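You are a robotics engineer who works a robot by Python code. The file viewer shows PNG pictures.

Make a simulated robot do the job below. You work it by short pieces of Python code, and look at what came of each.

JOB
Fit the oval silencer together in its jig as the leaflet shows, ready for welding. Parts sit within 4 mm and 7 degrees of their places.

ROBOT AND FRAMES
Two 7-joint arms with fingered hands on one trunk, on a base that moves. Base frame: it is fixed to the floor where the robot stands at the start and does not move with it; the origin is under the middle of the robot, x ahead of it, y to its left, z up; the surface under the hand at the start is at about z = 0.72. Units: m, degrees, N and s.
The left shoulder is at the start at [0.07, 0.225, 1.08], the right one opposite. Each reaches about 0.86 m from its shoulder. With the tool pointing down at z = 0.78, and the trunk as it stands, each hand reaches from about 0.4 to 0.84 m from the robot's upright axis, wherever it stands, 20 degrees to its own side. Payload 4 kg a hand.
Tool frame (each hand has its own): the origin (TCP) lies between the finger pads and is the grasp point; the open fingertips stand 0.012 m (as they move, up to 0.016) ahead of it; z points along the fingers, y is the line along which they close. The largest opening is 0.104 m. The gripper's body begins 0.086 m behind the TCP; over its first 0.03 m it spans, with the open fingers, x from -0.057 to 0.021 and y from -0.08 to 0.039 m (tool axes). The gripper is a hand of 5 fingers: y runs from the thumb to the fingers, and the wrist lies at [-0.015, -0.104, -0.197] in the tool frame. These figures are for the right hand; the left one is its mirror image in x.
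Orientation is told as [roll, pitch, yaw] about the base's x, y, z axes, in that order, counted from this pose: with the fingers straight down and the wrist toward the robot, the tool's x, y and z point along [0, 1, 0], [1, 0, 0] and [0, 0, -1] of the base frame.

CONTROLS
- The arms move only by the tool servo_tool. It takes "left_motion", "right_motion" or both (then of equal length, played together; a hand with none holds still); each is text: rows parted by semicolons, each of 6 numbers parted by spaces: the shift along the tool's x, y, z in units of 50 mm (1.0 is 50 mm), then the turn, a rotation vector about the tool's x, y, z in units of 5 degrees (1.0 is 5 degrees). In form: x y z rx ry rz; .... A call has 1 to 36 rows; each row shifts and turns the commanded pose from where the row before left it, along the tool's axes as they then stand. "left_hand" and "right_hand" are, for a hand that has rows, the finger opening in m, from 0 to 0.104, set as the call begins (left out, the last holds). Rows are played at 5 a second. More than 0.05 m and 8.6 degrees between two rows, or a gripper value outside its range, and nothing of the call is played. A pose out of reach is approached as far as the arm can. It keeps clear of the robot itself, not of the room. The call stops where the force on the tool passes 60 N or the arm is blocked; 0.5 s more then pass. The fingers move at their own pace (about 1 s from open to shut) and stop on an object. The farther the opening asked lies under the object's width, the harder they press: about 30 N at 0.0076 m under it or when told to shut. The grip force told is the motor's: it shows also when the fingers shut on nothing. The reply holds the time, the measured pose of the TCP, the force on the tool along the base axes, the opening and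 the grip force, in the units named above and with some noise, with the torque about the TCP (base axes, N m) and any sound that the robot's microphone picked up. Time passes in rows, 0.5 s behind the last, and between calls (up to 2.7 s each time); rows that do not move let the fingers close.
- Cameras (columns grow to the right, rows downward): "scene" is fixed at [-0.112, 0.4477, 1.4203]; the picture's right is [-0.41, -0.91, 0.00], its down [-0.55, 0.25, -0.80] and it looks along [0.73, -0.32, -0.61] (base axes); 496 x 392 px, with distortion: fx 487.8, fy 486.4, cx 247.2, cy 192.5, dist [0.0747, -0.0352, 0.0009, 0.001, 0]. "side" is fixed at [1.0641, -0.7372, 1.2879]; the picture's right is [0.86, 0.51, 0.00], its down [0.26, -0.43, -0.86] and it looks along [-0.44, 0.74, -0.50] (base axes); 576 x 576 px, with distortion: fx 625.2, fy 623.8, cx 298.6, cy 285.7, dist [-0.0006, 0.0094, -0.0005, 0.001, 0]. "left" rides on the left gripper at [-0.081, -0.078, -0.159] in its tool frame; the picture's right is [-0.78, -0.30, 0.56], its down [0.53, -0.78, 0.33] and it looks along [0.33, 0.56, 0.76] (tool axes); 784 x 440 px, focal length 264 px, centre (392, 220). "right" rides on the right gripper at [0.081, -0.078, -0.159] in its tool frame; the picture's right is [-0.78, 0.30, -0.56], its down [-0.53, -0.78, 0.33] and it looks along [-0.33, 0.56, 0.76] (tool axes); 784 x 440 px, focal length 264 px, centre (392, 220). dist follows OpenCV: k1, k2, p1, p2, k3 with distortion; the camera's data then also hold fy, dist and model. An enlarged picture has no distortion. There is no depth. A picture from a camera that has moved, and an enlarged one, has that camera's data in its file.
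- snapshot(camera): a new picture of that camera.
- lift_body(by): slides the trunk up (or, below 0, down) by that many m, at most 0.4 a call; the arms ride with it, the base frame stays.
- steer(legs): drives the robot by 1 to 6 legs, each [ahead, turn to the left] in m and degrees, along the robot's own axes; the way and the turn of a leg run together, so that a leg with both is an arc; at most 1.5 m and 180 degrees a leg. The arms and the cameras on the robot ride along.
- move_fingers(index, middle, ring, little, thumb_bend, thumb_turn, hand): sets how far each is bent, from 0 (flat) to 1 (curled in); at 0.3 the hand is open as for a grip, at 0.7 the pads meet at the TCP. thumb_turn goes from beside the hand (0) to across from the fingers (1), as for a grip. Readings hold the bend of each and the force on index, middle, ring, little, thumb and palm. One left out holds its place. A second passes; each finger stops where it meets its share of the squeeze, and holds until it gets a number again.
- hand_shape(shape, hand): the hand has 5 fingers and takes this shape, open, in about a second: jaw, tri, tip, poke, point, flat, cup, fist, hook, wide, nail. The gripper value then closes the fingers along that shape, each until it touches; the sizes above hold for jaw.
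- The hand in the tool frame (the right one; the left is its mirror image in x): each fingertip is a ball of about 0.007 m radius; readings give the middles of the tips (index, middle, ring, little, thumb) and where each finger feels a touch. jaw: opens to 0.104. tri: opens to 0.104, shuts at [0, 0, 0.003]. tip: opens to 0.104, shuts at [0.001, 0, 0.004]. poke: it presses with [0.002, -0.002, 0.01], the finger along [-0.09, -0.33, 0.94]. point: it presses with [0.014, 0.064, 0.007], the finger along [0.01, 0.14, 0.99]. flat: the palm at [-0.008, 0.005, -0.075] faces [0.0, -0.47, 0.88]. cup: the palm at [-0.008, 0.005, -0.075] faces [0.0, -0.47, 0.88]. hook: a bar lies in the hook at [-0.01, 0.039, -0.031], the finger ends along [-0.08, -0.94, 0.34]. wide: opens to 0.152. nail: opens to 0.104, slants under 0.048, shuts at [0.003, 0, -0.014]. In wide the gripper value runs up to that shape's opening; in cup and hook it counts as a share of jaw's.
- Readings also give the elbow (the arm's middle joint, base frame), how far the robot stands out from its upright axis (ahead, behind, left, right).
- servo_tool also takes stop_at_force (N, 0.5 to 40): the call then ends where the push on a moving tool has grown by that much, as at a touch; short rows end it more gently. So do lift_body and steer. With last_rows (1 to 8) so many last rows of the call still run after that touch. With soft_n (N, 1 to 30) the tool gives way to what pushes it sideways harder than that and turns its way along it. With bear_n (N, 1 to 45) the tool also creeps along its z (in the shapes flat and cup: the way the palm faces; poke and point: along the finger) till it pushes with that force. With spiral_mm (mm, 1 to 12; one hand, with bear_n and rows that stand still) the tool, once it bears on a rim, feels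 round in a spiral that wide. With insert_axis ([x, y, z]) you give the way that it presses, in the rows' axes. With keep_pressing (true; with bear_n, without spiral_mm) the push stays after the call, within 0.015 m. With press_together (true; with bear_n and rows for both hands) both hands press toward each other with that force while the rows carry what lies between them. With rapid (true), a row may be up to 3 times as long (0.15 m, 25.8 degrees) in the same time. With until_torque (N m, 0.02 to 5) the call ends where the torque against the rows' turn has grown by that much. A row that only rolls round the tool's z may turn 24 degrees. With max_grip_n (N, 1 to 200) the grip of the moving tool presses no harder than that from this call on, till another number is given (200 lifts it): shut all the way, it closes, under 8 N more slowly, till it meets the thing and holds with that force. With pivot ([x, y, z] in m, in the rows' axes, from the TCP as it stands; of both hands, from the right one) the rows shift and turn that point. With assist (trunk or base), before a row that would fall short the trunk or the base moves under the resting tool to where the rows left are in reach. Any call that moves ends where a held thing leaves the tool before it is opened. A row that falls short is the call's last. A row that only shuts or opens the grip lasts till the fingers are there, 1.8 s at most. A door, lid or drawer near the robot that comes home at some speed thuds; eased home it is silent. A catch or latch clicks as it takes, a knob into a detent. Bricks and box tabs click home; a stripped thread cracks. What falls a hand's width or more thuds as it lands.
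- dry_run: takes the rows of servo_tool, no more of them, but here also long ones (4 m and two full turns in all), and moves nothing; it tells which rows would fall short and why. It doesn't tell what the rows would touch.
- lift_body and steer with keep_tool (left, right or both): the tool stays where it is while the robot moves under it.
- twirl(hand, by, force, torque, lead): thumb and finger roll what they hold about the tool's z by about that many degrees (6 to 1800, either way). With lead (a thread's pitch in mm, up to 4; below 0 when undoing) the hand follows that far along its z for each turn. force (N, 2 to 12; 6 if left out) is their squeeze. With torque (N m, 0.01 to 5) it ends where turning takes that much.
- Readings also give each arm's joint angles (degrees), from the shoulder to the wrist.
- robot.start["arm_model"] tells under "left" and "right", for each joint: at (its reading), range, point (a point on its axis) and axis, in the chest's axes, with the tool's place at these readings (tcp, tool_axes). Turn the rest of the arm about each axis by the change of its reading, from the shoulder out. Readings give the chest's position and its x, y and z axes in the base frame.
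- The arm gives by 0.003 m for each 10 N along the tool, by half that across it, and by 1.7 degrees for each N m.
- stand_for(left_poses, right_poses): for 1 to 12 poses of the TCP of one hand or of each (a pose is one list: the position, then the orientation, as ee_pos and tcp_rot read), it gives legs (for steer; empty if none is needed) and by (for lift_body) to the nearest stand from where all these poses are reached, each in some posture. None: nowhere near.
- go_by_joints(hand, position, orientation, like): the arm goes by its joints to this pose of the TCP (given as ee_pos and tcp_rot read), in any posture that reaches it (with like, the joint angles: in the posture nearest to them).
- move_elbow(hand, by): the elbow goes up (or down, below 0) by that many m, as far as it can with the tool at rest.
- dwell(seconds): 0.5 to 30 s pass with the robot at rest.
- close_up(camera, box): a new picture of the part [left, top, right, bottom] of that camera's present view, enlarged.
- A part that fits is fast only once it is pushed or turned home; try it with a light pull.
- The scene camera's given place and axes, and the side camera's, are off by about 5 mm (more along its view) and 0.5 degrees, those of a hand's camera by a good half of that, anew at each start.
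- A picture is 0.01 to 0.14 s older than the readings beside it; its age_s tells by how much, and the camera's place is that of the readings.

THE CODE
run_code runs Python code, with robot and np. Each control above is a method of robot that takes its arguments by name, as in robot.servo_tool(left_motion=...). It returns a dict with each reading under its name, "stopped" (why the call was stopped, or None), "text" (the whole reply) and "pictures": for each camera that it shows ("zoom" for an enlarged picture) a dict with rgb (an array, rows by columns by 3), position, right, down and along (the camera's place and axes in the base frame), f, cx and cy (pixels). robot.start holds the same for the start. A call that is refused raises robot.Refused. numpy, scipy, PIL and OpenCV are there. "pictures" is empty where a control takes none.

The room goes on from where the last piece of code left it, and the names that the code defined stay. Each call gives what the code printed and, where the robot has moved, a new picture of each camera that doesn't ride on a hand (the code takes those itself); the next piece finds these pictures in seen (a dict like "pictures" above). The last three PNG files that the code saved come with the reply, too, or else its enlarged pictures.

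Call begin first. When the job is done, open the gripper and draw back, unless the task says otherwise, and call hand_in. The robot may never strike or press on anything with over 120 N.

Request:
begin()

```text
The code runs in /workdir/runs/start0.
clock: 0.0
left_ee_pos: [0.413, 0.465, 1.0307]
left_tcp_rot: [0.0, -0.1, 0.0]
left_ft_force: [-0.2, 0.0, -0.1]
left_wrist_torque: [-0.02, -0.02, 0.0]
left_grip_width: 0.1037
left_grip_force: 0.1
left_shape: jaw
left_bend: [0.3, 0.3, 0.3, 0.3, 0.3, 0.97]
left_finger forces: [0.0, 0.0, 0.0, 0.1, 0.1, 0.0]
left_fingertips: [[-0.0062, 0.058, 0.0032], [0.0108, 0.0588, 0.0041], [0.0278, 0.0603, -0.0007], [0.0435, 0.0571, -0.0188], [0.0002, -0.0592, 0.0021]]
left_joint angles: [11.0, 74.4, 32.1, 114.6, 79.3, -100.4, 16.0]
left_elbow: [0.1028, 0.5438, 1.0062]
right_ee_pos: [0.5983, -0.0372, 1.0616]
right_tcp_rot: [0.0, 0.1, 0.0]
right_ft_force: [0.4, -1.5, 0.0]
right_wrist_torque: [0.0, -0.01, 0.02]
right_grip_width: 0.1035
right_grip_force: 0.0
right_shape: jaw
right_bend: [0.3, 0.3, 0.3, 0.3, 0.3, 0.97]
right_finger forces: [0.0, 0.0, 0.0, 0.1, 0.0, 0.1]
right_fingertips: [[0.0064, 0.0574, 0.0036], [-0.011, 0.0586, 0.0035], [-0.028, 0.0584, 0.0002], [-0.0431, 0.057, -0.0191], [0.0001, -0.059, 0.002]]
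right_joint angles: [99.3, 19.3, -71.0, 87.1, -116.6, 97.0, -118.2]
right_elbow: [0.3803, -0.3151, 1.1377]
trunk travel left (down, up): [-0.575, 0.365]
robot x, y, heading: [0.0009, -0.0008, 0.0]
stands out: [0.675, 0.27, 0.614, 0.39]
chest position: [0.0005, 0.0003, 1.0797]
chest axes: [[1.0, 0.0, -0.0002], [0.0, 1.0, -0.0002], [0.0002, 0.0002, 1.0]]
at 0 s; pictures: scene, side
```

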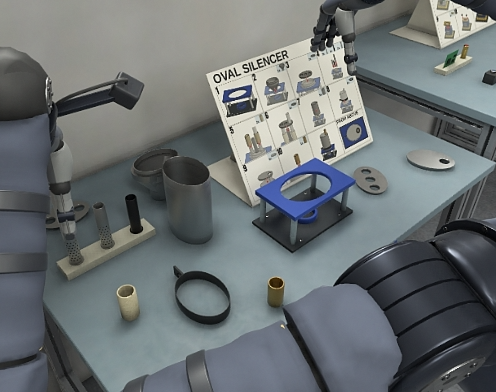

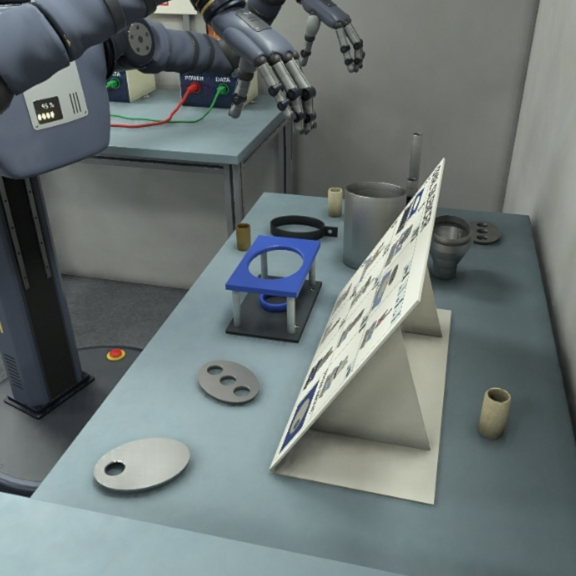

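```python
import numpy as np
from PIL import Image
print(robot.start.keys())
print(robot.start['arm_model'])
r=robot.close_up(camera='scene', box=[200,30,380,210])
print(r['text']); print({k:(v if k!='rgb' else v.shape) for k,v in r['pictures']['zoom'].items()})
Image.fromarray(r['pictures']['zoom']['rgb']).save('a.png')
r=robot.snapshot(camera='right'); Image.fromarray(r['pictures']['right']['rgb']).save('b.png')
r=robot.snapshot(camera='left'); Image.fromarray(r['pictures']['left']['rgb']).save('c.png')
```

```text
dict_keys(['stopped', 'text', 'clock', 'left_ee_pos', 'left_tcp_rot', 'left_ft_force', 'left_wrist_torque', 'left_grip_width', 'left_grip_force', 'left_shape', 'left_bend', 'left_finger forces', 'left_fingertips', 'left_joint angles', 'left_elbow', 'right_ee_pos', 'right_tcp_rot', 'right_ft_force', 'right_wrist_torque', 'right_grip_width', 'right_grip_force', 'right_shape', 'right_bend', 'right_finger forces', 'right_fingertips', 'right_joint angles', 'right_elbow', 'trunk travel left (down, up)', 'robot x, y, heading', 'stands out', 'chest position', 'chest axes', 'pictures', 'arm_model'])
{'left': {'at': [11.03, 74.42, 32.07, 114.63, 79.31, -100.44, 16.04], 'range': [[-66.0, 170.0], [-23.0, 147.0], [-147.0, 147.0], [2.0, 144.0], [-164.0, 164.0], [-115.0, 115.0], [-172.0, 172.0]], 'point': [[0.0698, 0.1548, 0.0001], [0.0698, 0.2248, 0.0001], [0.0749, 0.3202, -0.026], [0.1015, 0.5456, -0.0735], [0.1726, 0.5373, -0.002], [0.3086, 0.4799, 0.1485], [0.3417, 0.4799, 0.1045]], 'axis': [[0.0, -1.0, -0.0002], [0.9815, 0.0, 0.1914], [-0.0514, -0.9633, 0.2634], [0.6774, -0.2274, -0.6995], [-0.6456, 0.272, -0.7136], [-0.2208, -0.961, -0.1665], [-0.6019, -0.0001, 0.7985]], 'slides': [False, False, False, False, False, False, False], 'tcp': [0.4131, 0.4649, -0.0488], 'tool_axes':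 [[0.0001, 1.0, 0.0002], [1.0, -0.0001, 0.0002], [0.0002, 0.0002, -1.0]]}, 'right': {'at': [99.34, 19.27, -70.99, 87.09, -116.63, 96.96, -118.22], 'range': [[-66.0, 170.0], [-23.0, 147.0], [-147.0, 147.0], [2.0, 144.0], [-164.0, 164.0], [-115.0, 115.0], [-172.0, 172.0]], 'point': [[0.0698, -0.1552, 0.0001], [0.0698, -0.2252, 0.0], [0.162, -0.2579, 0.0152], [0.3823, -0.3162, 0.0581], [0.4306, -0.237, 0.0984], [0.4942, -0.0526, 0.1784], [0.5273, -0.0526, 0.1345]], 'axis': [[0.0, -1.0, -0.0002], [0.1625, 0.0002, -0.9867], [0.9314, -0.33, 0.1533], [-0.2597, -0.3077, 0.9154], [0.3019, 0.8745, 0.3796], [-0.7036, 0.473, -0.5303], [0.602, 0.0003, -0.7985]], 'slides': [False, False, False, False, False, False, False], 'tcp': [0.5987, -0.0376, -0.0188], 'tool_axes': [[0.0, 1.0, 0.0003], [1.0, 0.0, 0.0002], [0.0002, 0.0003, -1.0]]}}
2.16 times; it has an f, cx and cy of its own
{'position': array([-0.112 ,  0.4477,  1.4203]), 'right': array([-0.4069, -0.9135,  0.    ]), 'down': array([-0.5528,  0.2463, -0.7961]), 'along': array([ 0.7272, -0.3239, -0.6052]), 'f': 1055.4, 'cx': 156.2, 'cy': 349.9, 'age_s': 0.096, 'rgb': (388, 496, 3)}
at 0 s; pictures: a.png, b.png, c.png
```

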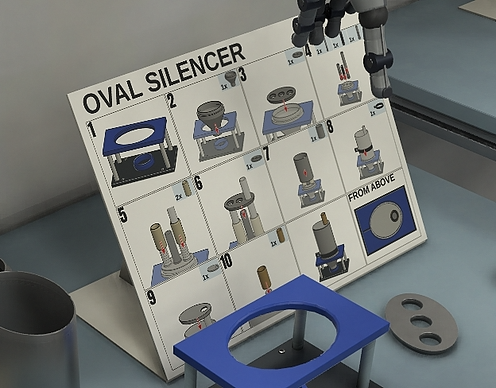

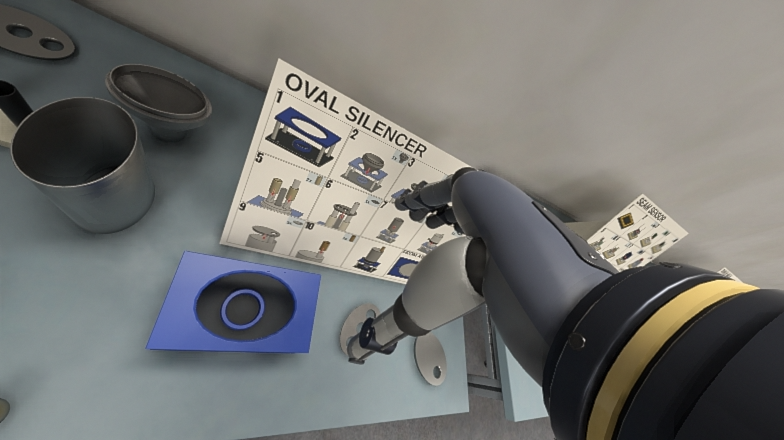

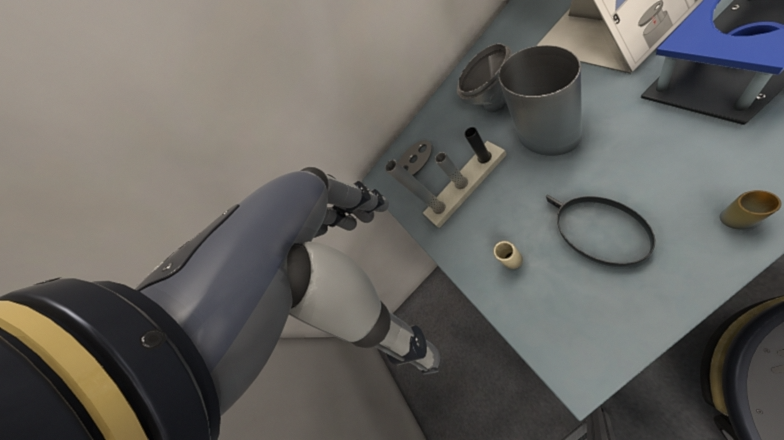

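```python
def cu(cam, box, name=None, scale=None):
    r=robot.close_up(camera=cam, box=[int(b) for b in box])
    p=r['pictures']['zoom']
    if name:
        im=Image.fromarray(p['rgb'])
        if scale: im=im.resize((int(im.width*scale),int(im.height*scale)),Image.LANCZOS)
        im.save(name)
    return p
p=cu('right',[250,80,380,160],'a.png',1.6)
p=cu('right',[230,160,360,250],'b.png',1.6)
p=cu('right',[320,190,450,290],'c.png',1.6)
print(p['rgb'].shape)
```

```text
(440, 784, 3)
at 0 s; pictures: a.png, b.png, c.png
```

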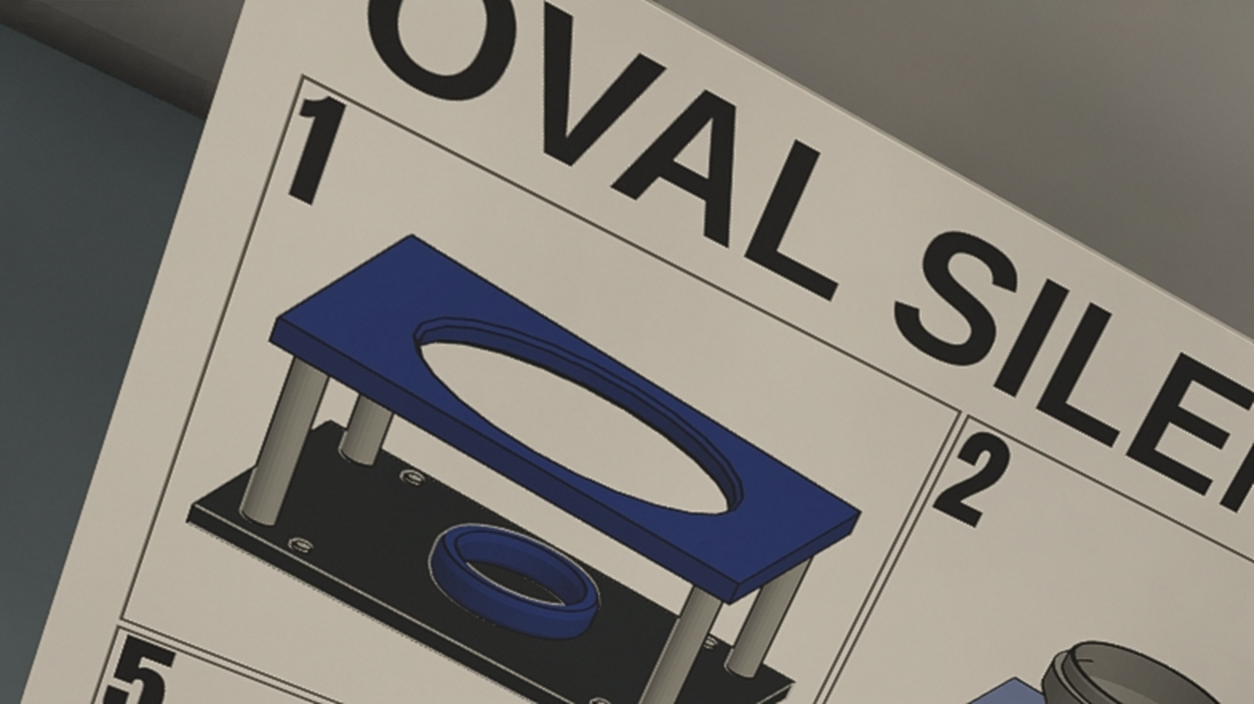

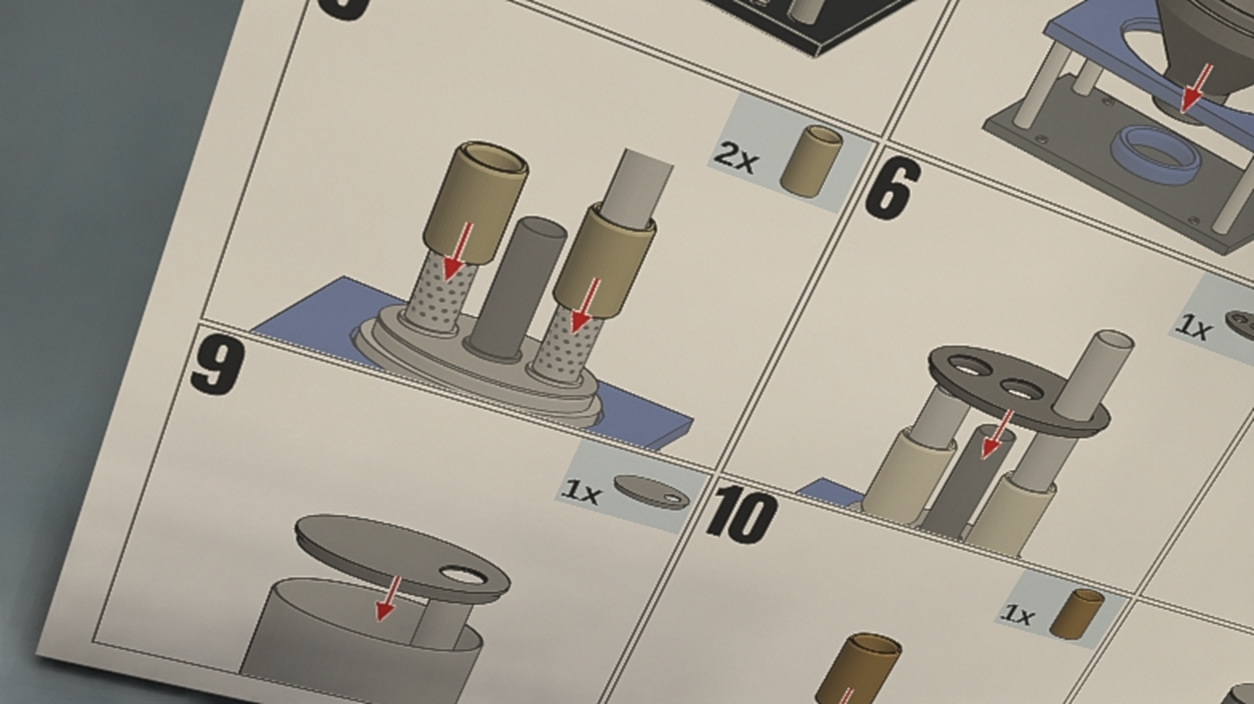

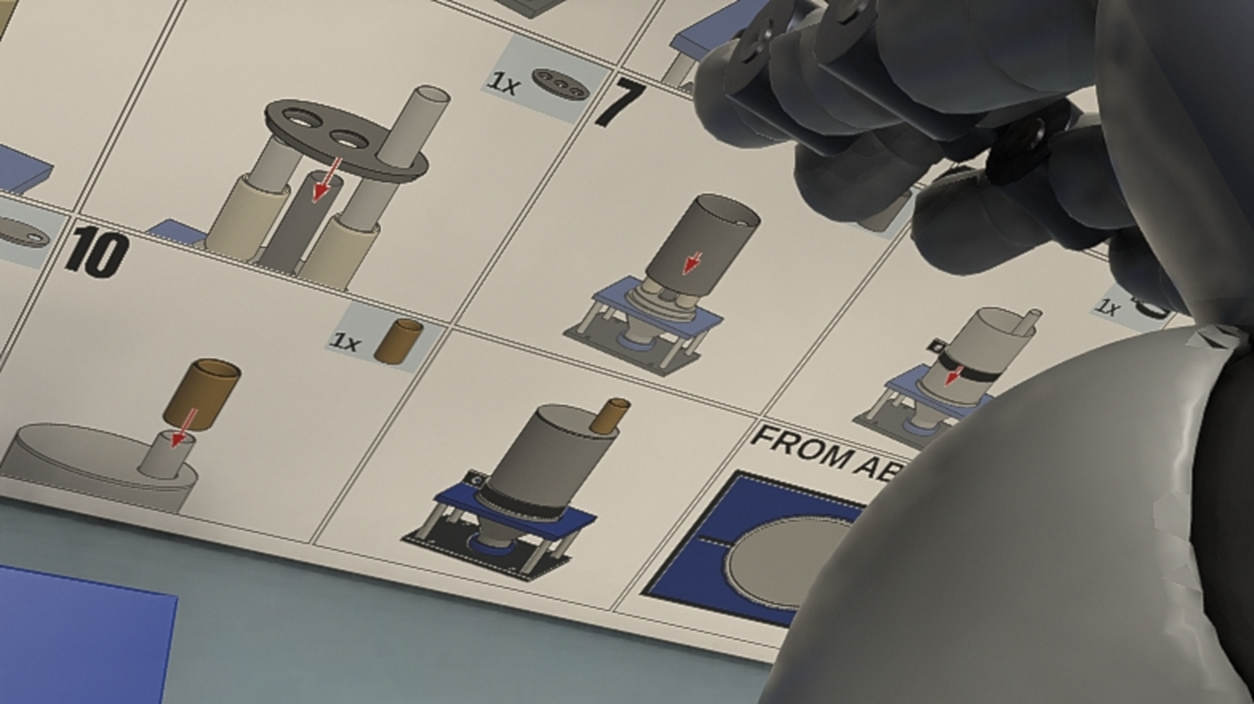

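```python
p=cu('scene',[210,55,295,122],'a.png',2)
p=cu('scene',[280,45,365,112],'b.png',2)
p=cu('scene',[230,105,315,172],'c.png',2)
```

```text
at 0 s; pictures: a.png, b.png, c.png
```

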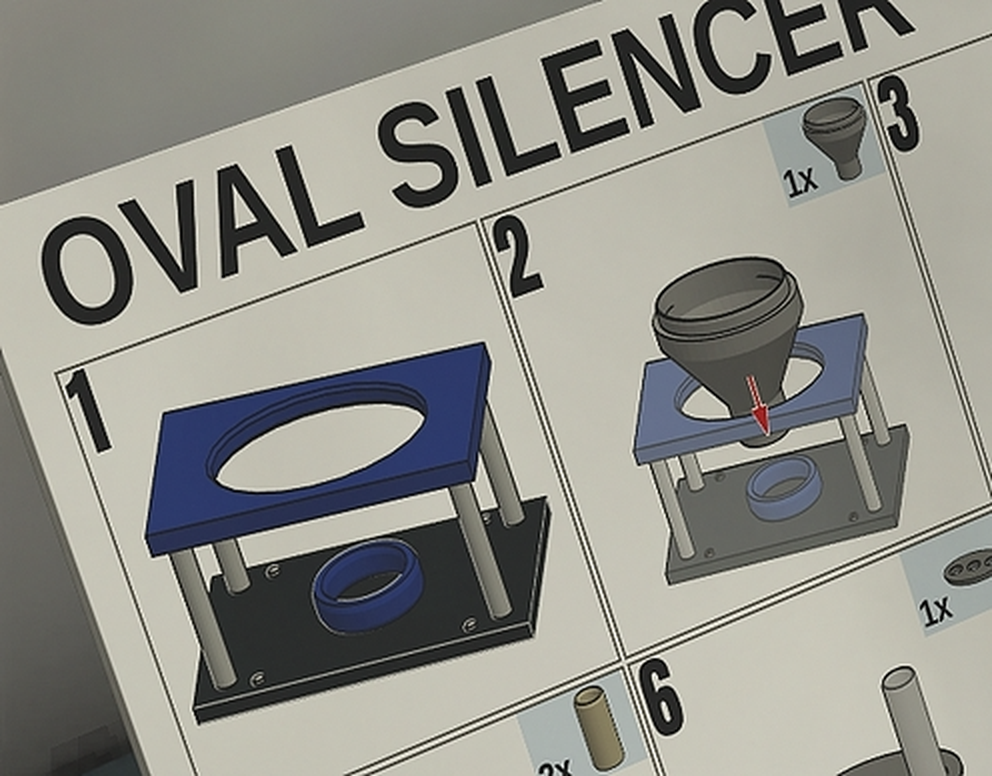

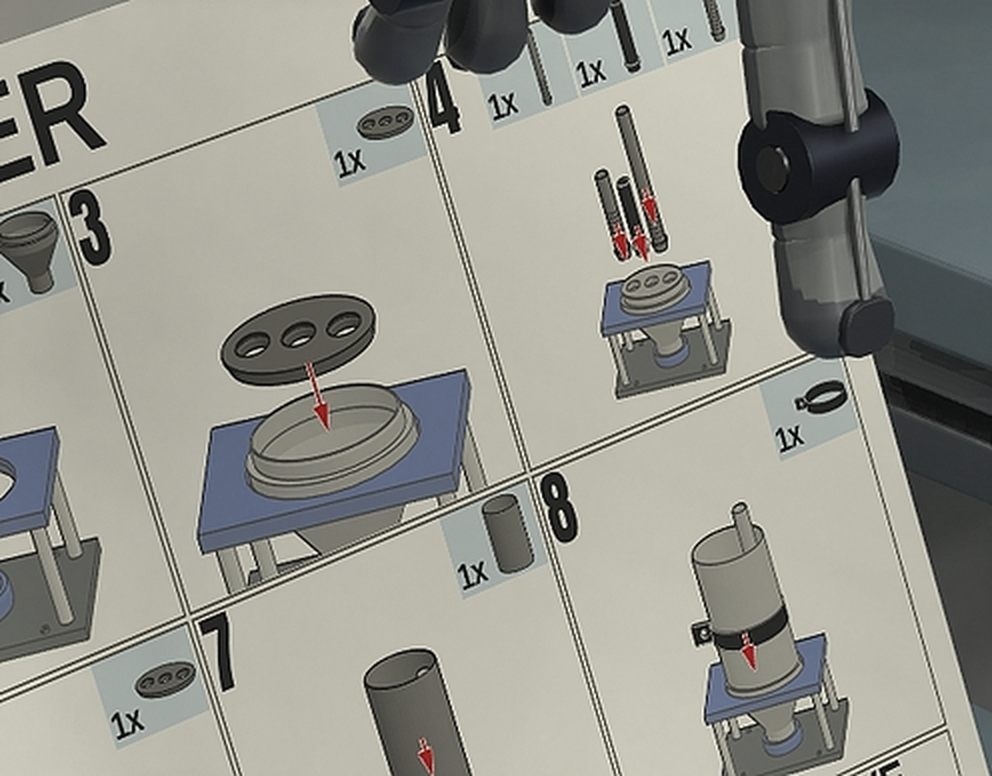

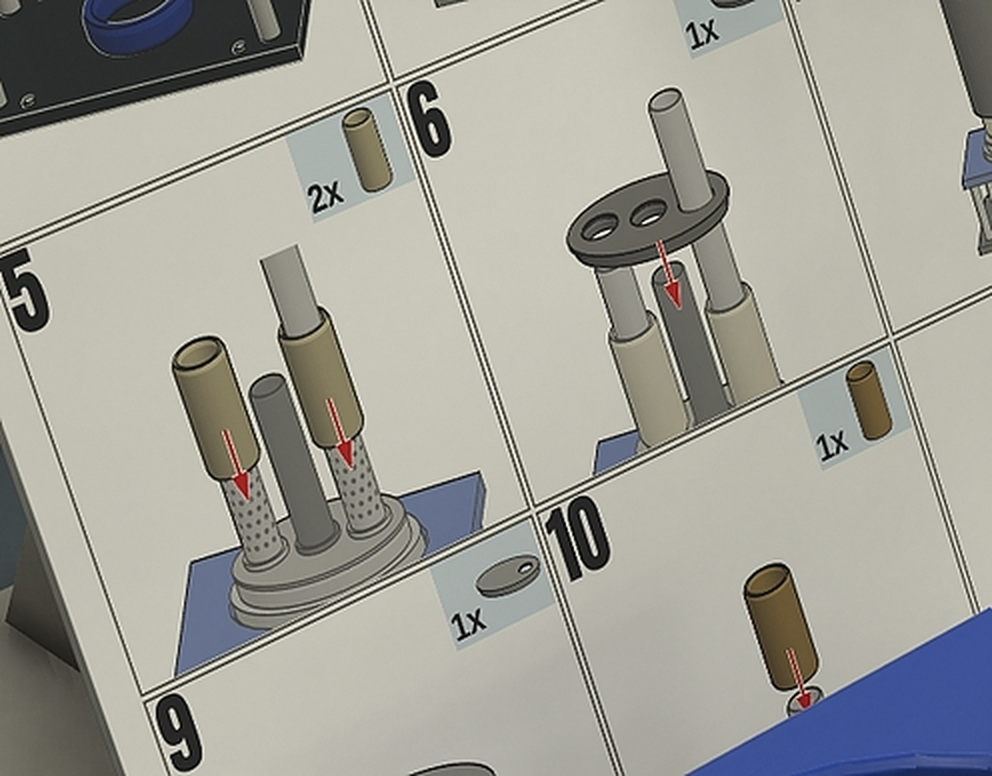

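```python
import time
p=cu('scene',[300,100,385,167],'a.png',2)
p=cu('scene',[305,50,365,100],'b.png',2)
p=cu('scene',[40,130,230,290],'c.png',2)
```

```text
at 0 s; pictures: a.png, b.png, c.png
```

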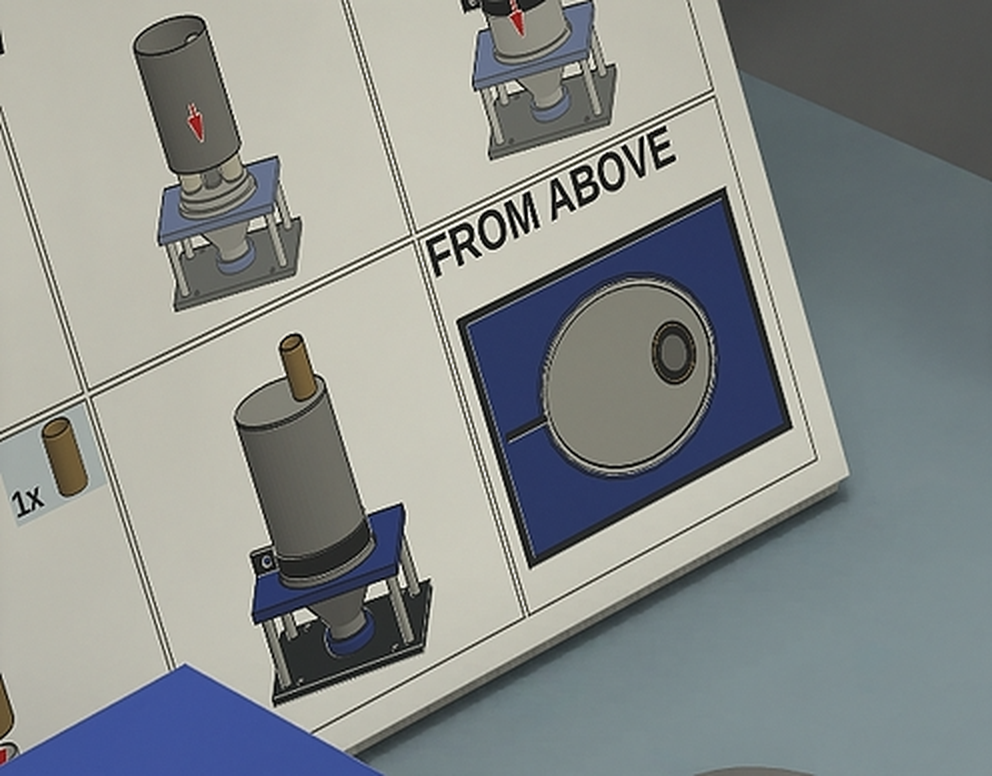

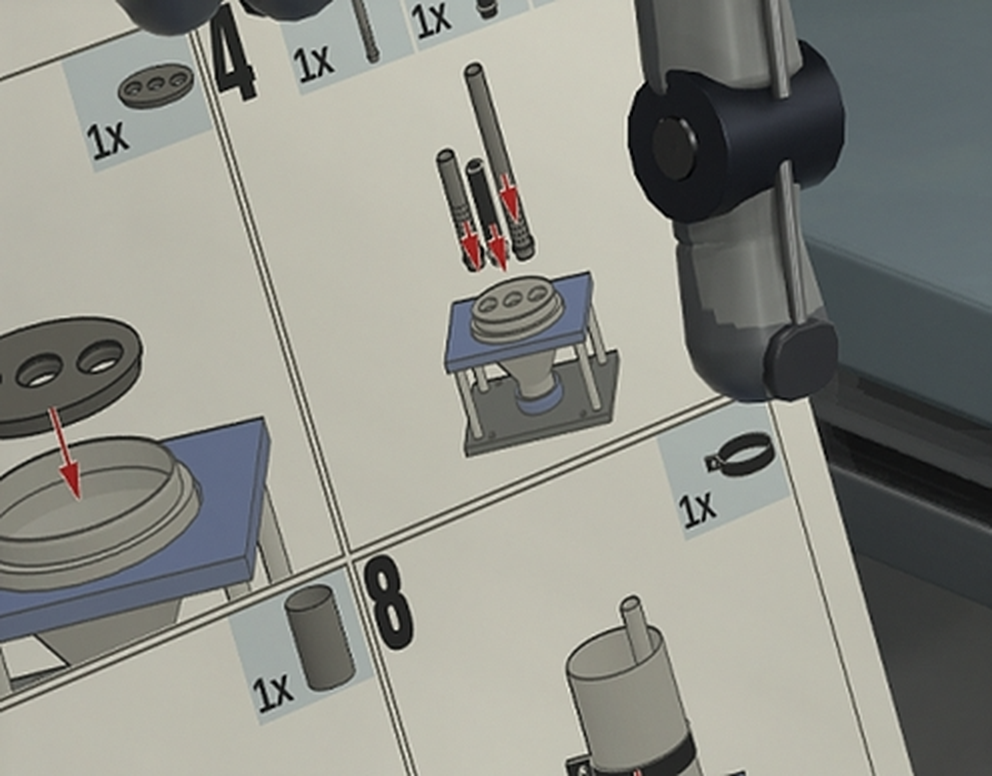

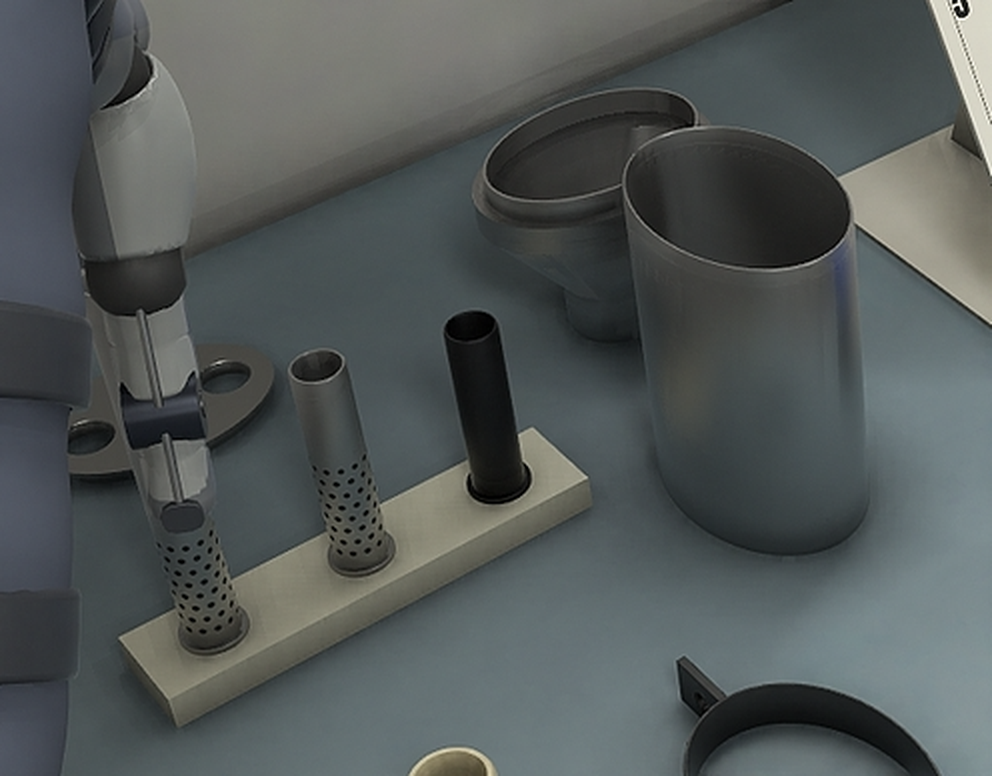

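```python
p=cu('side',[200,180,380,360],'a.png',1.7)
p=cu('side',[80,340,280,540],'b.png',1.7)
p=cu('side',[340,120,520,300],'c.png',1.7)
```

```text
at 0 s; pictures: a.png, b.png, c.png
```

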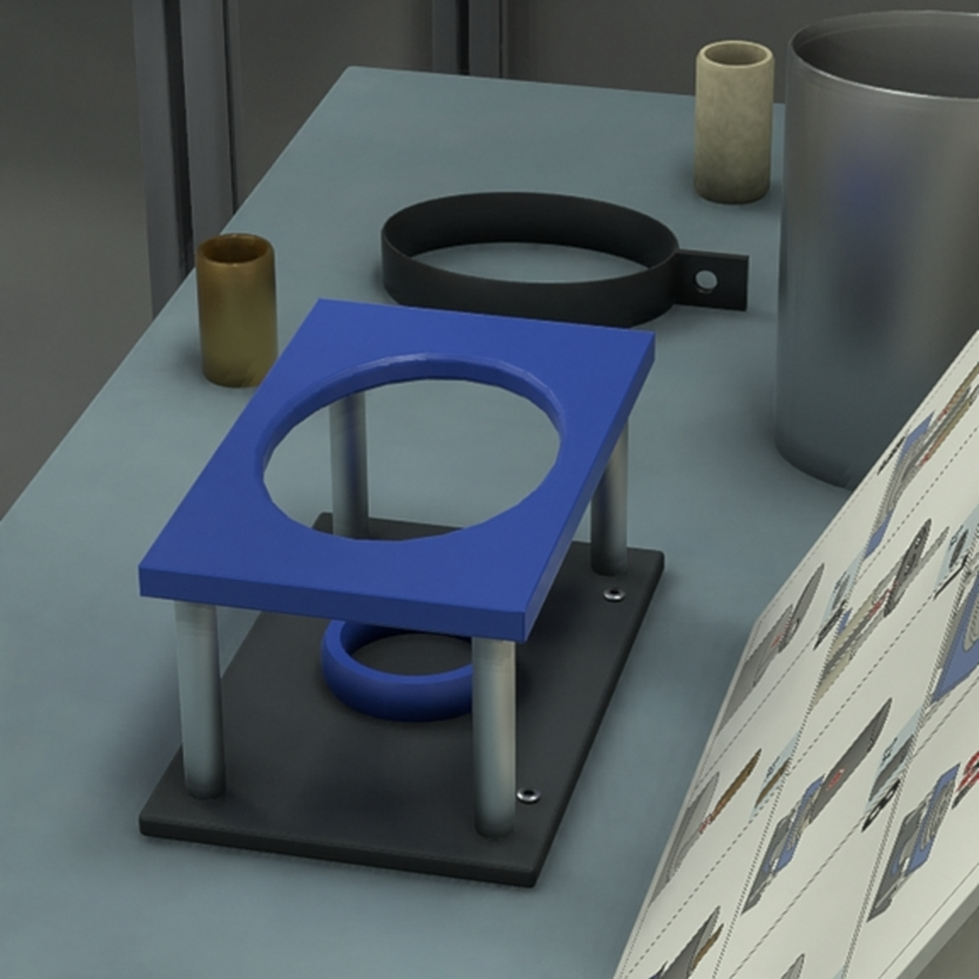

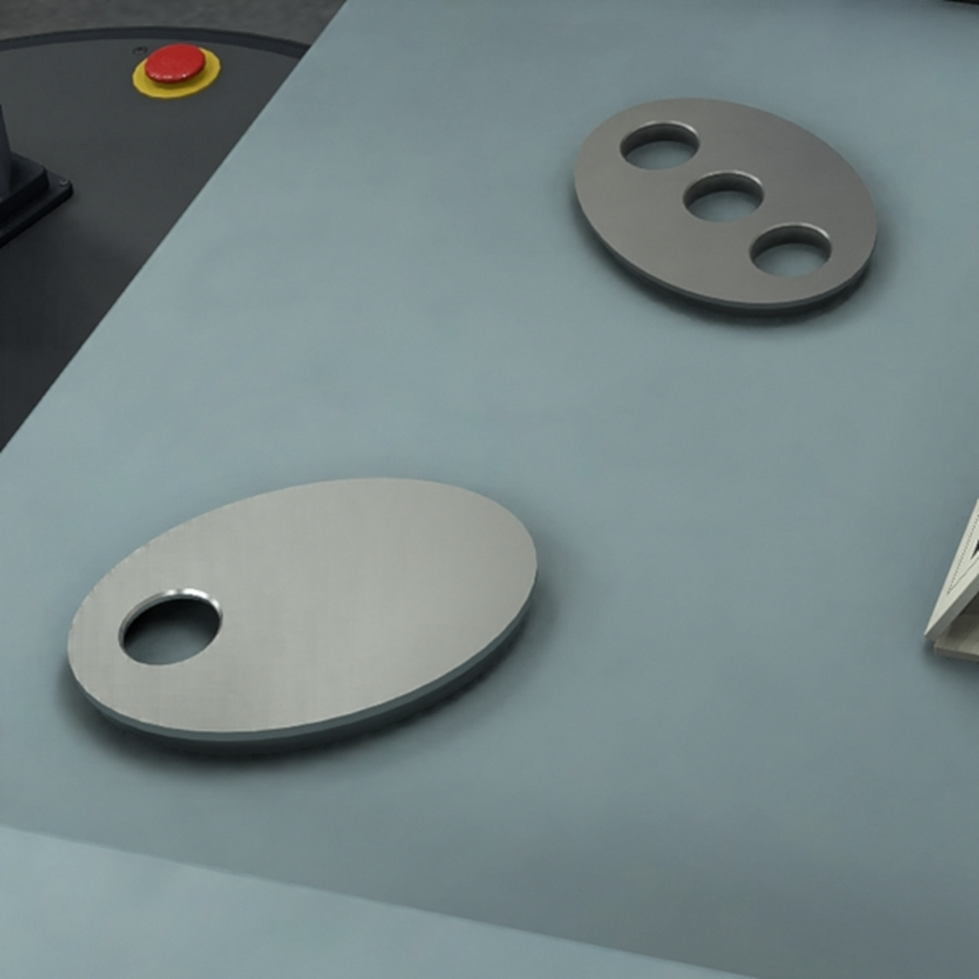

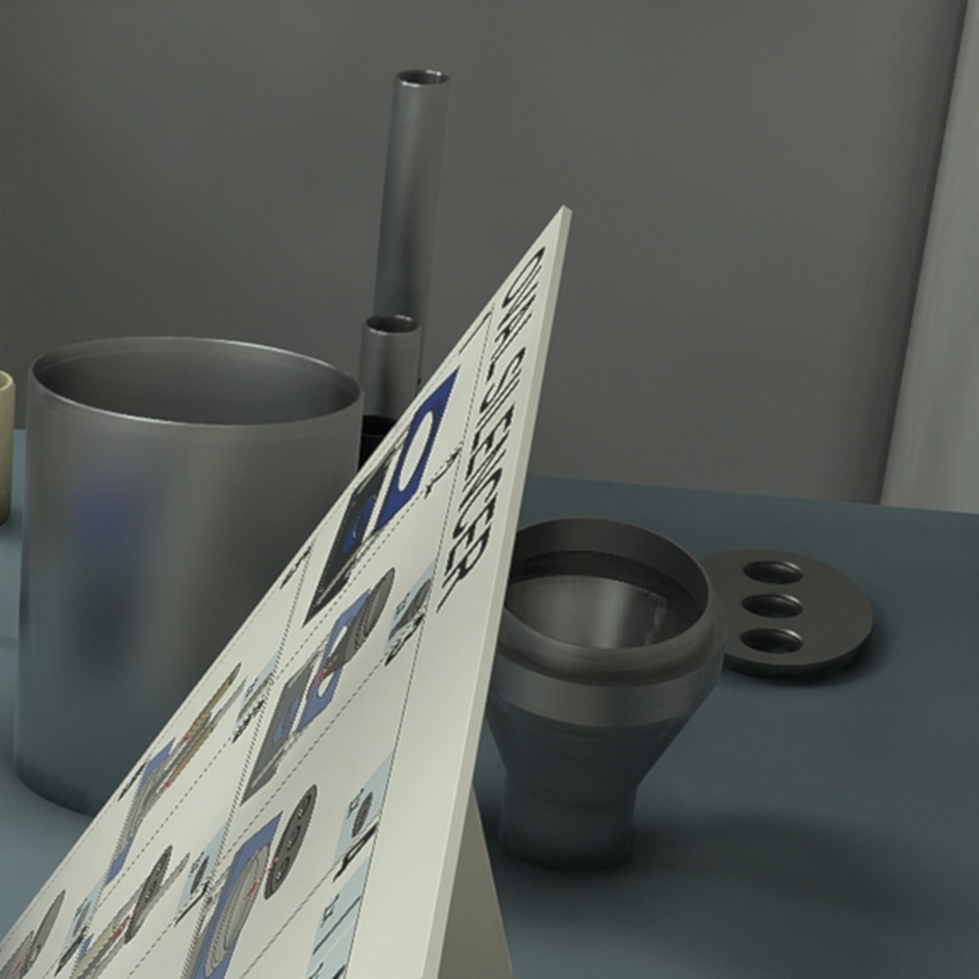

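```python
import cv2, json, pickle
from scipy.spatial.transform import Rotation as Rot
from scipy.optimize import least_squares
np.set_printoptions(precision=4, suppress=True, linewidth=160)
R0=np.array([[0,1,0],[1,0,0],[0,0,-1.]]).T
def rpy2R(rpy): return Rot.from_euler('xyz',rpy,degrees=True).as_matrix()@R0
def R2rpy(R): return Rot.from_matrix(R@R0.T).as_euler('xyz',degrees=True)
def camR(p):
    M=np.array([p['right'],p['down'],p['along']],float).T
    u,s,vt=np.linalg.svd(M); return u@vt
def Kof(p): return np.array([[p.get('fx',p['f']),0,p['cx']],[0,p.get('fy',p['f']),p['cy']],[0,0,1.]])
def ray(p,uv):
    uv=np.atleast_2d(np.array(uv,float))
    d=p.get('dist',None)
    n=cv2.undistortPoints(uv.reshape(-1,1,2),Kof(p),None if d is None else np.array(d,float)).reshape(-1,2)
    v=np.c_[n,np.ones(len(n))]@camR(p).T
    return v/np.linalg.norm(v,axis=1,keepdims=True)
def onz(p,uv,z):
    v=ray(p,uv); o=np.array(p['position']); t=(z-o[2])/v[:,2]
    return np.squeeze(o+v*t[:,None])
def proj(p,X):
    X=np.atleast_2d(np.array(X,float)); Xc=(X-np.array(p['position']))@camR(p)
    d=p.get('dist',None)
    uv,_=cv2.projectPoints(Xc,np.zeros(3),np.zeros(3),Kof(p),None if d is None else np.array(d,float))
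    return np.squeeze(uv)
def tri(obs):
    A=np.zeros((3,3));b=np.zeros(3)
    for p,uv in obs:
        v=ray(p,uv)[0];M=np.eye(3)-np.outer(v,v);A+=M;b+=M@np.array(p['position'])
    X=np.linalg.solve(A,b)
    res=[np.linalg.norm(np.cross(ray(p,uv)[0],X-np.array(p['position']))) for p,uv in obs]
    return X,np.array(res)
S0=robot.start['pictures']
print({k:v for k,v in S0['scene'].items() if k!='rgb'})
sc,sd=S0['scene'],S0['side']
print('jig corners')
for a,b in [((255,191),(259,236)),((315,158),(320,241)),((355,179),(297,293)),((297,217),(226,285))]:
    pass
for n,uv in dict(cone=(160,197),shell=(191,229),sleeve1=(130,313),band=(203,303),brass=(276,301),baffle1=(371,180),lid=(431,160),rackL=(76,262),rackM=(107,248),rackB=(137,233),baffle2=(70,217)).items():
    print(n,onz(sc,uv,0.72))
for n,uv in dict(cone=(444,274),shell=(375,262),sleeve1=(335,214),band=(297,233),brass=(244,247),baffle1=(228,384),lid=(142,467),sleeve2=(491,431),baffle2=(483,235),jig=(275,311),leaf1=(271,469),leaf2=(435,502),leaf3=(451,311),tc1=(264,193),tc2=(530,215)).items():
    print(n,onz(sd,uv,0.72))
```

```text
{'position': array([-0.112 ,  0.4477,  1.4203]), 'right': array([-0.4069, -0.9135,  0.    ]), 'down': array([-0.5528,  0.2463, -0.7961]), 'along': array([ 0.7272, -0.3239, -0.6052]), 'f': 487.8, 'cx': 247.2, 'cy': 192.5, 'fy': 486.4, 'dist': array([ 0.0747, -0.0352,  0.0009,  0.001 ,  0.    ]), 'model': 'radial', 'age_s': 0.096}
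jig corners
cone [0.7966 0.2663 0.72  ]
shell [0.6597 0.2367 0.72  ]
sleeve1 [0.4901 0.4078 0.72  ]
band [0.4579 0.282  0.72  ]
brass [0.4079 0.1585 0.72  ]
baffle1 [ 0.6528 -0.2239  0.72  ]
lid [ 0.664  -0.4151  0.72  ]
rackL [0.6593 0.4757 0.72  ]
rackM [0.6743 0.4124 0.72  ]
rackB [0.6945 0.3456 0.72  ]
baffle2 [0.807  0.4667 0.72  ]
cone [0.7737 0.2765 0.72  ]
shell [0.6431 0.254  0.72  ]
sleeve1 [0.4687 0.4178 0.72  ]
band [0.4466 0.2886 0.72  ]
brass [0.3886 0.1771 0.72  ]
baffle1 [ 0.6201 -0.1904  0.72  ]
lid [ 0.6247 -0.3704  0.72  ]
sleeve2 [ 0.9676 -0.093   0.72  ]
baffle2 [0.7864 0.4801 0.72  ]
jig [0.5728 0.0066 0.72  ]
leaf1 [ 0.7598 -0.2931  0.72  ]
leaf2 [ 0.9459 -0.2392  0.72  ]
leaf3 [0.8276 0.159  0.72  ]
tc1 [0.2615 0.4412 0.72  ]
tc2 [0.846  0.6364 0.72  ]
at 0 s; pictures: none, as the robot has not moved
```

```python
r=robot.snapshot(camera='right'); print(r.keys()); print(r['text'])
for i in range(5):
    r=robot.snapshot(camera='right'); p=r['pictures']['right']
    print(p['position'],p['right'],p['along'],p['age_s'])
for i in range(4):
    r=robot.dwell(seconds=0.5); print(r['clock'],r['right_ee_pos'],r['right_tcp_rot'],r['right_ft_force'],r['left_ee_pos'],r['left_tcp_rot'],r['left_ft_force'],r['robot x, y, heading'])
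print(r['text'])
```

```text
dict_keys(['stopped', 'text', 'taken', 'pictures'])
taken
[0.5213 0.0446 1.2197] [ 0.2967 -0.776   0.5566] [ 0.5552 -0.3339 -0.7617] 0.021
[0.5213 0.0446 1.2197] [ 0.2967 -0.776   0.5566] [ 0.5552 -0.3339 -0.7617] 0.021
[0.5213 0.0446 1.2197] [ 0.2967 -0.776   0.5566] [ 0.5552 -0.3339 -0.7617] 0.021
[0.5213 0.0446 1.2197] [ 0.2967 -0.776   0.5566] [ 0.5552 -0.3339 -0.7617] 0.021
[0.5213 0.0446 1.2197] [ 0.2967 -0.776   0.5566] [ 0.5552 -0.3339 -0.7617] 0.021
0.5 [0.5983, -0.0372, 1.0617] [0.0, 0.1, 0.0] [-0.7, 0.6, -0.1] [0.413, 0.465, 1.0308] [0.0, -0.1, 0.0] [-0.6, 0.1, -0.2] [0.0009, -0.0008, 0.0]
1.0 [0.5982, -0.0372, 1.0617] [0.0, 0.1, 0.0] [0.4, -0.1, 0.3] [0.413, 0.465, 1.0307] [0.0, -0.1, 0.0] [-0.7, -0.4, -0.3] [0.0009, -0.0008, 0.0]
1.5 [0.5982, -0.0372, 1.0616] [0.0, 0.1, 0.0] [0.2, 0.1, -0.1] [0.413, 0.465, 1.0307] [0.0, -0.1, 0.0] [0.0, 0.5, -0.1] [0.0009, -0.0008, 0.0]
2.0 [0.5982, -0.0372, 1.0616] [0.0, 0.1, 0.0] [-0.8, -0.5, -1.1] [0.413, 0.465, 1.0307] [0.0, -0.1, 0.0] [0.9, 0.0, 0.2] [0.0009, -0.0008, 0.0]
clock: 2.0
left_ee_pos: [0.413, 0.465, 1.0307]
left_tcp_rot: [0.0, -0.1, 0.0]
left_ft_force: [0.9, 0.0, 0.2]
left_mean force: [0.03, 0.28, -0.42]
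left_wrist_torque: [0.04, 0.0, 0.02]
left_grip_width: 0.1037
left_grip_force: 0.1
left_shape: jaw
left_bend: [0.3, 0.3, 0.3, 0.3, 0.3, 0.97]
left_finger forces: [0.0, 0.0, 0.1, 0.0, 0.0, 0.0]
left_fingertips: [[-0.0062, 0.058, 0.0032], [0.0108, 0.0588, 0.0041], [0.0278, 0.0603, -0.0007], [0.0435, 0.0571, -0.0188], [0.0002, -0.0592, 0.0021]]
left_joint angles: [11.0, 74.4, 32.1, 114.6, 79.3, -100.4, 16.0]
left_elbow: [0.1028, 0.5438, 1.0062]
right_ee_pos: [0.5982, -0.0372, 1.0616]
right_tcp_rot: [0.0, 0.1, 0.0]
right_ft_force: [-0.8, -0.5, -1.1]
right_mean force: [0.76, 0.01, -0.2]
right_wrist_torque: [0.03, -0.02, -0.03]
right_grip_width: 0.1035
right_grip_force: 0.1
right_shape: jaw
right_bend: [0.3, 0.3, 0.3, 0.3, 0.3, 0.97]
right_finger forces: [0.0, 0.0, 0.0, 0.1, 0.0, 0.0]
right_fingertips: [[0.0064, 0.0574, 0.0036], [-0.011, 0.0586, 0.0035], [-0.028, 0.0584, 0.0002], [-0.0431, 0.057, -0.0191], [0.0001, -0.059, 0.002]]
right_joint angles: [99.3, 19.3, -71.0, 87.1, -116.6, 97.0, -118.2]
right_elbow: [0.3803, -0.3151, 1.1377]
trunk travel left (down, up): [-0.575, 0.365]
robot x, y, heading: [0.0009, -0.0008, 0.0]
stands out: [0.675, 0.27, 0.614, 0.39]
chest position: [0.0005, 0.0003, 1.0797]
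chest axes: [[1.0, 0.0, -0.0001], [0.0, 1.0, -0.0002], [0.0001, 0.0002, 1.0]]
at 2 s; pictures: scene, side
```

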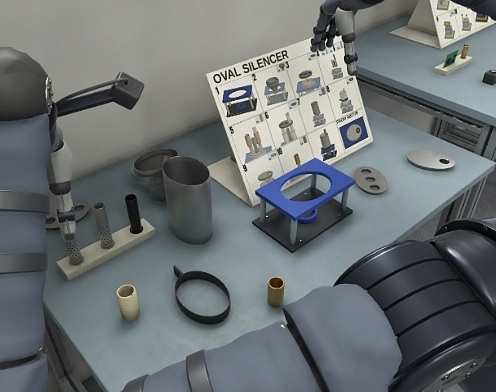

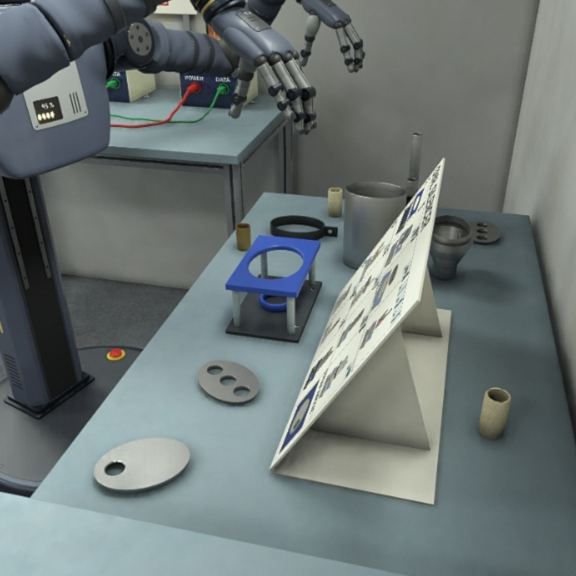

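```python
ST=dict(r)
def upd(r):
    global ST
    if 'left_ee_pos' in r: ST=dict(r)
    return r
def pose(h): return np.array(ST[h+'_ee_pos'],float), rpy2R(ST[h+'_tcp_rot'])
def rows_between(p0,Ra,p1,Rb,step=0.03,astep=6.0,n=None):
    rv=Rot.from_matrix(Ra.T@Rb).as_rotvec()
    if n is None: n=int(max(1,np.ceil(np.linalg.norm(p1-p0)/step-1e-9),np.ceil(np.degrees(np.linalg.norm(rv))/astep-1e-9)))
    rows=[]
    for i in range(n):
        Ri=Ra@Rot.from_rotvec(rv*i/n).as_matrix()
        rows.append(np.r_[Ri.T@(p1-p0)/n/0.05, np.degrees(rv/n)/5])
    return rows
def rtxt(rows): return '; '.join(' '.join('%.5f'%x for x in r) for r in rows)
def brief(h,r=None):
    r=r or ST
    s='%s t=%.1f pos=%s rot=%s F=%s T=%s w=%.4f g=%.1f'%(h,r['clock'],r[h+'_ee_pos'],r[h+'_tcp_rot'],r[h+'_ft_force'],r[h+'_wrist_torque'],r[h+'_grip_width'],r[h+'_grip_force'])
    if r.get(h+'_mean force') is not None: s+=' meanF=%s'%r[h+'_mean force']
    if r.get('stopped'): s+=' STOPPED: %s'%r['stopped']
    known=('clock','left_','right_','trunk travel','robot x','stands out','chest')
    ex=[l for l in r['text'].split('\n') if not l.startswith(known)]
    if ex: s+=' | '+' | '.join(ex)
    print(s)
def servo(h,rows,grip=None,**kw):
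    a={h+'_motion':rtxt(rows)}
    if grip is not None: a[h+'_hand']=float(grip)
    return upd(robot.servo_tool(**a,**kw))
def toR(o,h=None):
    if o is None: return pose(h)[1]
    o=np.array(o,float)
    return o if o.shape==(3,3) else rpy2R(o)
def dry(h,wps):
    p0,Ra=pose(h); rows=[]
    for p,o in wps:
        Rb=toR(o,h); p=np.array(p,float)
        rows+=rows_between(p0,Ra,p,Rb,0.12,20); p0,Ra=p,Rb
    r=robot.dry_run(**{h+'_motion':rtxt(rows)}); return r['text']
def mv(h,p=None,o=None,step=0.03,astep=6.0,grip=None,fix=False,quiet=False,**kw):
    p0,Ra=pose(h); p=p0 if p is None else np.array(p,float); Rb=toR(o,h)
    rows=rows_between(p0,Ra,p,Rb,step,astep)
    for i in range(0,len(rows),36):
        r=servo(h,rows[i:i+36],grip,**kw)
        if r['stopped']: break
    if fix and not r['stopped']:
        for k in range(2):
            p0,Ra=pose(h); e=np.linalg.norm(p-p0); ea=np.degrees(np.linalg.norm(Rot.from_matrix(Ra.T@Rb).as_rotvec()))
            if (e<0.0003 and ea<0.15) or e>0.01 or ea>3: break
            r=servo(h,rows_between(p0,Ra,p,Rb)+[np.zeros(6)])
    if not quiet: brief(h,r)
    return r
def rel(h,d,**kw): return mv(h,pose(h)[0]+np.array(d,float),None,**kw)
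def snap(cam,name=None,scale=None):
    p=robot.snapshot(camera=cam)['pictures'][cam]
    if name: save(p,name,scale)
    return p
def save(p,name,scale=None):
    im=Image.fromarray(p['rgb'] if isinstance(p,dict) else p)
    if scale: im=im.resize((int(im.width*scale),int(im.height*scale)),Image.LANCZOS)
    im.save(name)
for n,a,b in [('leafTL',(205,73),(444,158)),('leafTR',(352,36),(402,323)),('jig FL',(255,191),(259,236)),('jig BL',(315,158),(320,241)),('jigBR',(355,179),(297,293)),('jigFR',(297,217),(226,285)),('blacktop',(131,197),(411,198)),('shorttop',(100,205),(412,179)),('sleeve1',(126,290),(335,189)),('brass',(276,282),(243,226)),('lidhole',(444,161),(114,468)),('baffle',(371,180),(228,380)),('shell',(186,170),(376,190))]:
    print(n,*tri([(sc,a),(sd,b)]))
```

```text
leafTL [0.7969 0.1335 0.9963] [0.0085 0.0085]
leafTR [ 0.9063 -0.2959  0.9822] [0. 0.]
jig FL [0.5343 0.098  0.8373] [0.0478 0.0478]
jig BL [ 0.6405 -0.0179  0.8654] [0.0288 0.0288]
jigBR [ 0.6241 -0.0939  0.8062] [0.0473 0.0473]
jigFR [0.5167 0.0145 0.7665] [0.0417 0.0417]
blacktop [0.6727 0.3452 0.8293] [0.0037 0.0037]
shorttop [0.6495 0.4057 0.8449] [0.0046 0.0046]
sleeve1 [0.4772 0.4046 0.7884] [0.0041 0.0041]
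brass [0.4022 0.1618 0.7765] [0.0018 0.0018]
lidhole [ 0.6182 -0.4062  0.7471] [0.0012 0.0012]
baffle [ 0.6307 -0.2037  0.7407] [0.0006 0.0006]
shell [0.6471 0.2358 0.8783] [0.005 0.005]
at 2 s; pictures: none, as the robot has not moved
```

```python
SZ={'left':(784,440),'right':(784,440),'scene':(496,392),'side':(576,576)}
def look(cam,X,zoom=4,name=None,scale=None,base=None):
    b=base or snap(cam)
    u,v=proj(b,X); W,H=SZ[cam]; w,h=W/zoom,H/zoom
    l=min(max(u-w/2,0),W-w); t=min(max(v-h/2,0),H-h)
    p=cu(cam,[round(l),round(t),round(l+w),round(t+h)],name,scale)
    p['cam']=cam
    return p
RP=[((0.52,-0.12,1.03),(0,0,25)),((0.50,-0.25,1.0),(0,0,55)),((0.52,-0.25,0.98),(20,-20,30)),((0.55,-0.12,1.0),(-20,-20,20)),((0.52,-0.02,1.0),(0,15,10)),((0.5,-0.05,1.02),(20,0,-15)),((0.52,-0.12,1.03),(0,0,25))]
print(dry('right',RP))
```

```text
right hand would fall short: row 4, 5, 6 (row 4: joint 7 at its end (1 is at the shoulder); short by 0.048 m and 11.0 degrees; another posture of the arm reaches the last pose; with assist the robot looks for a place from which the rows are in reach)
right fingertips at the last pose, as now bent (base frame): [[0.571, -0.09, 1.026], [0.579, -0.105, 1.025], [0.586, -0.121, 1.029], [0.591, -0.135, 1.049], [0.467, -0.145, 1.027]]
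at 2 s; pictures: scene, side
```

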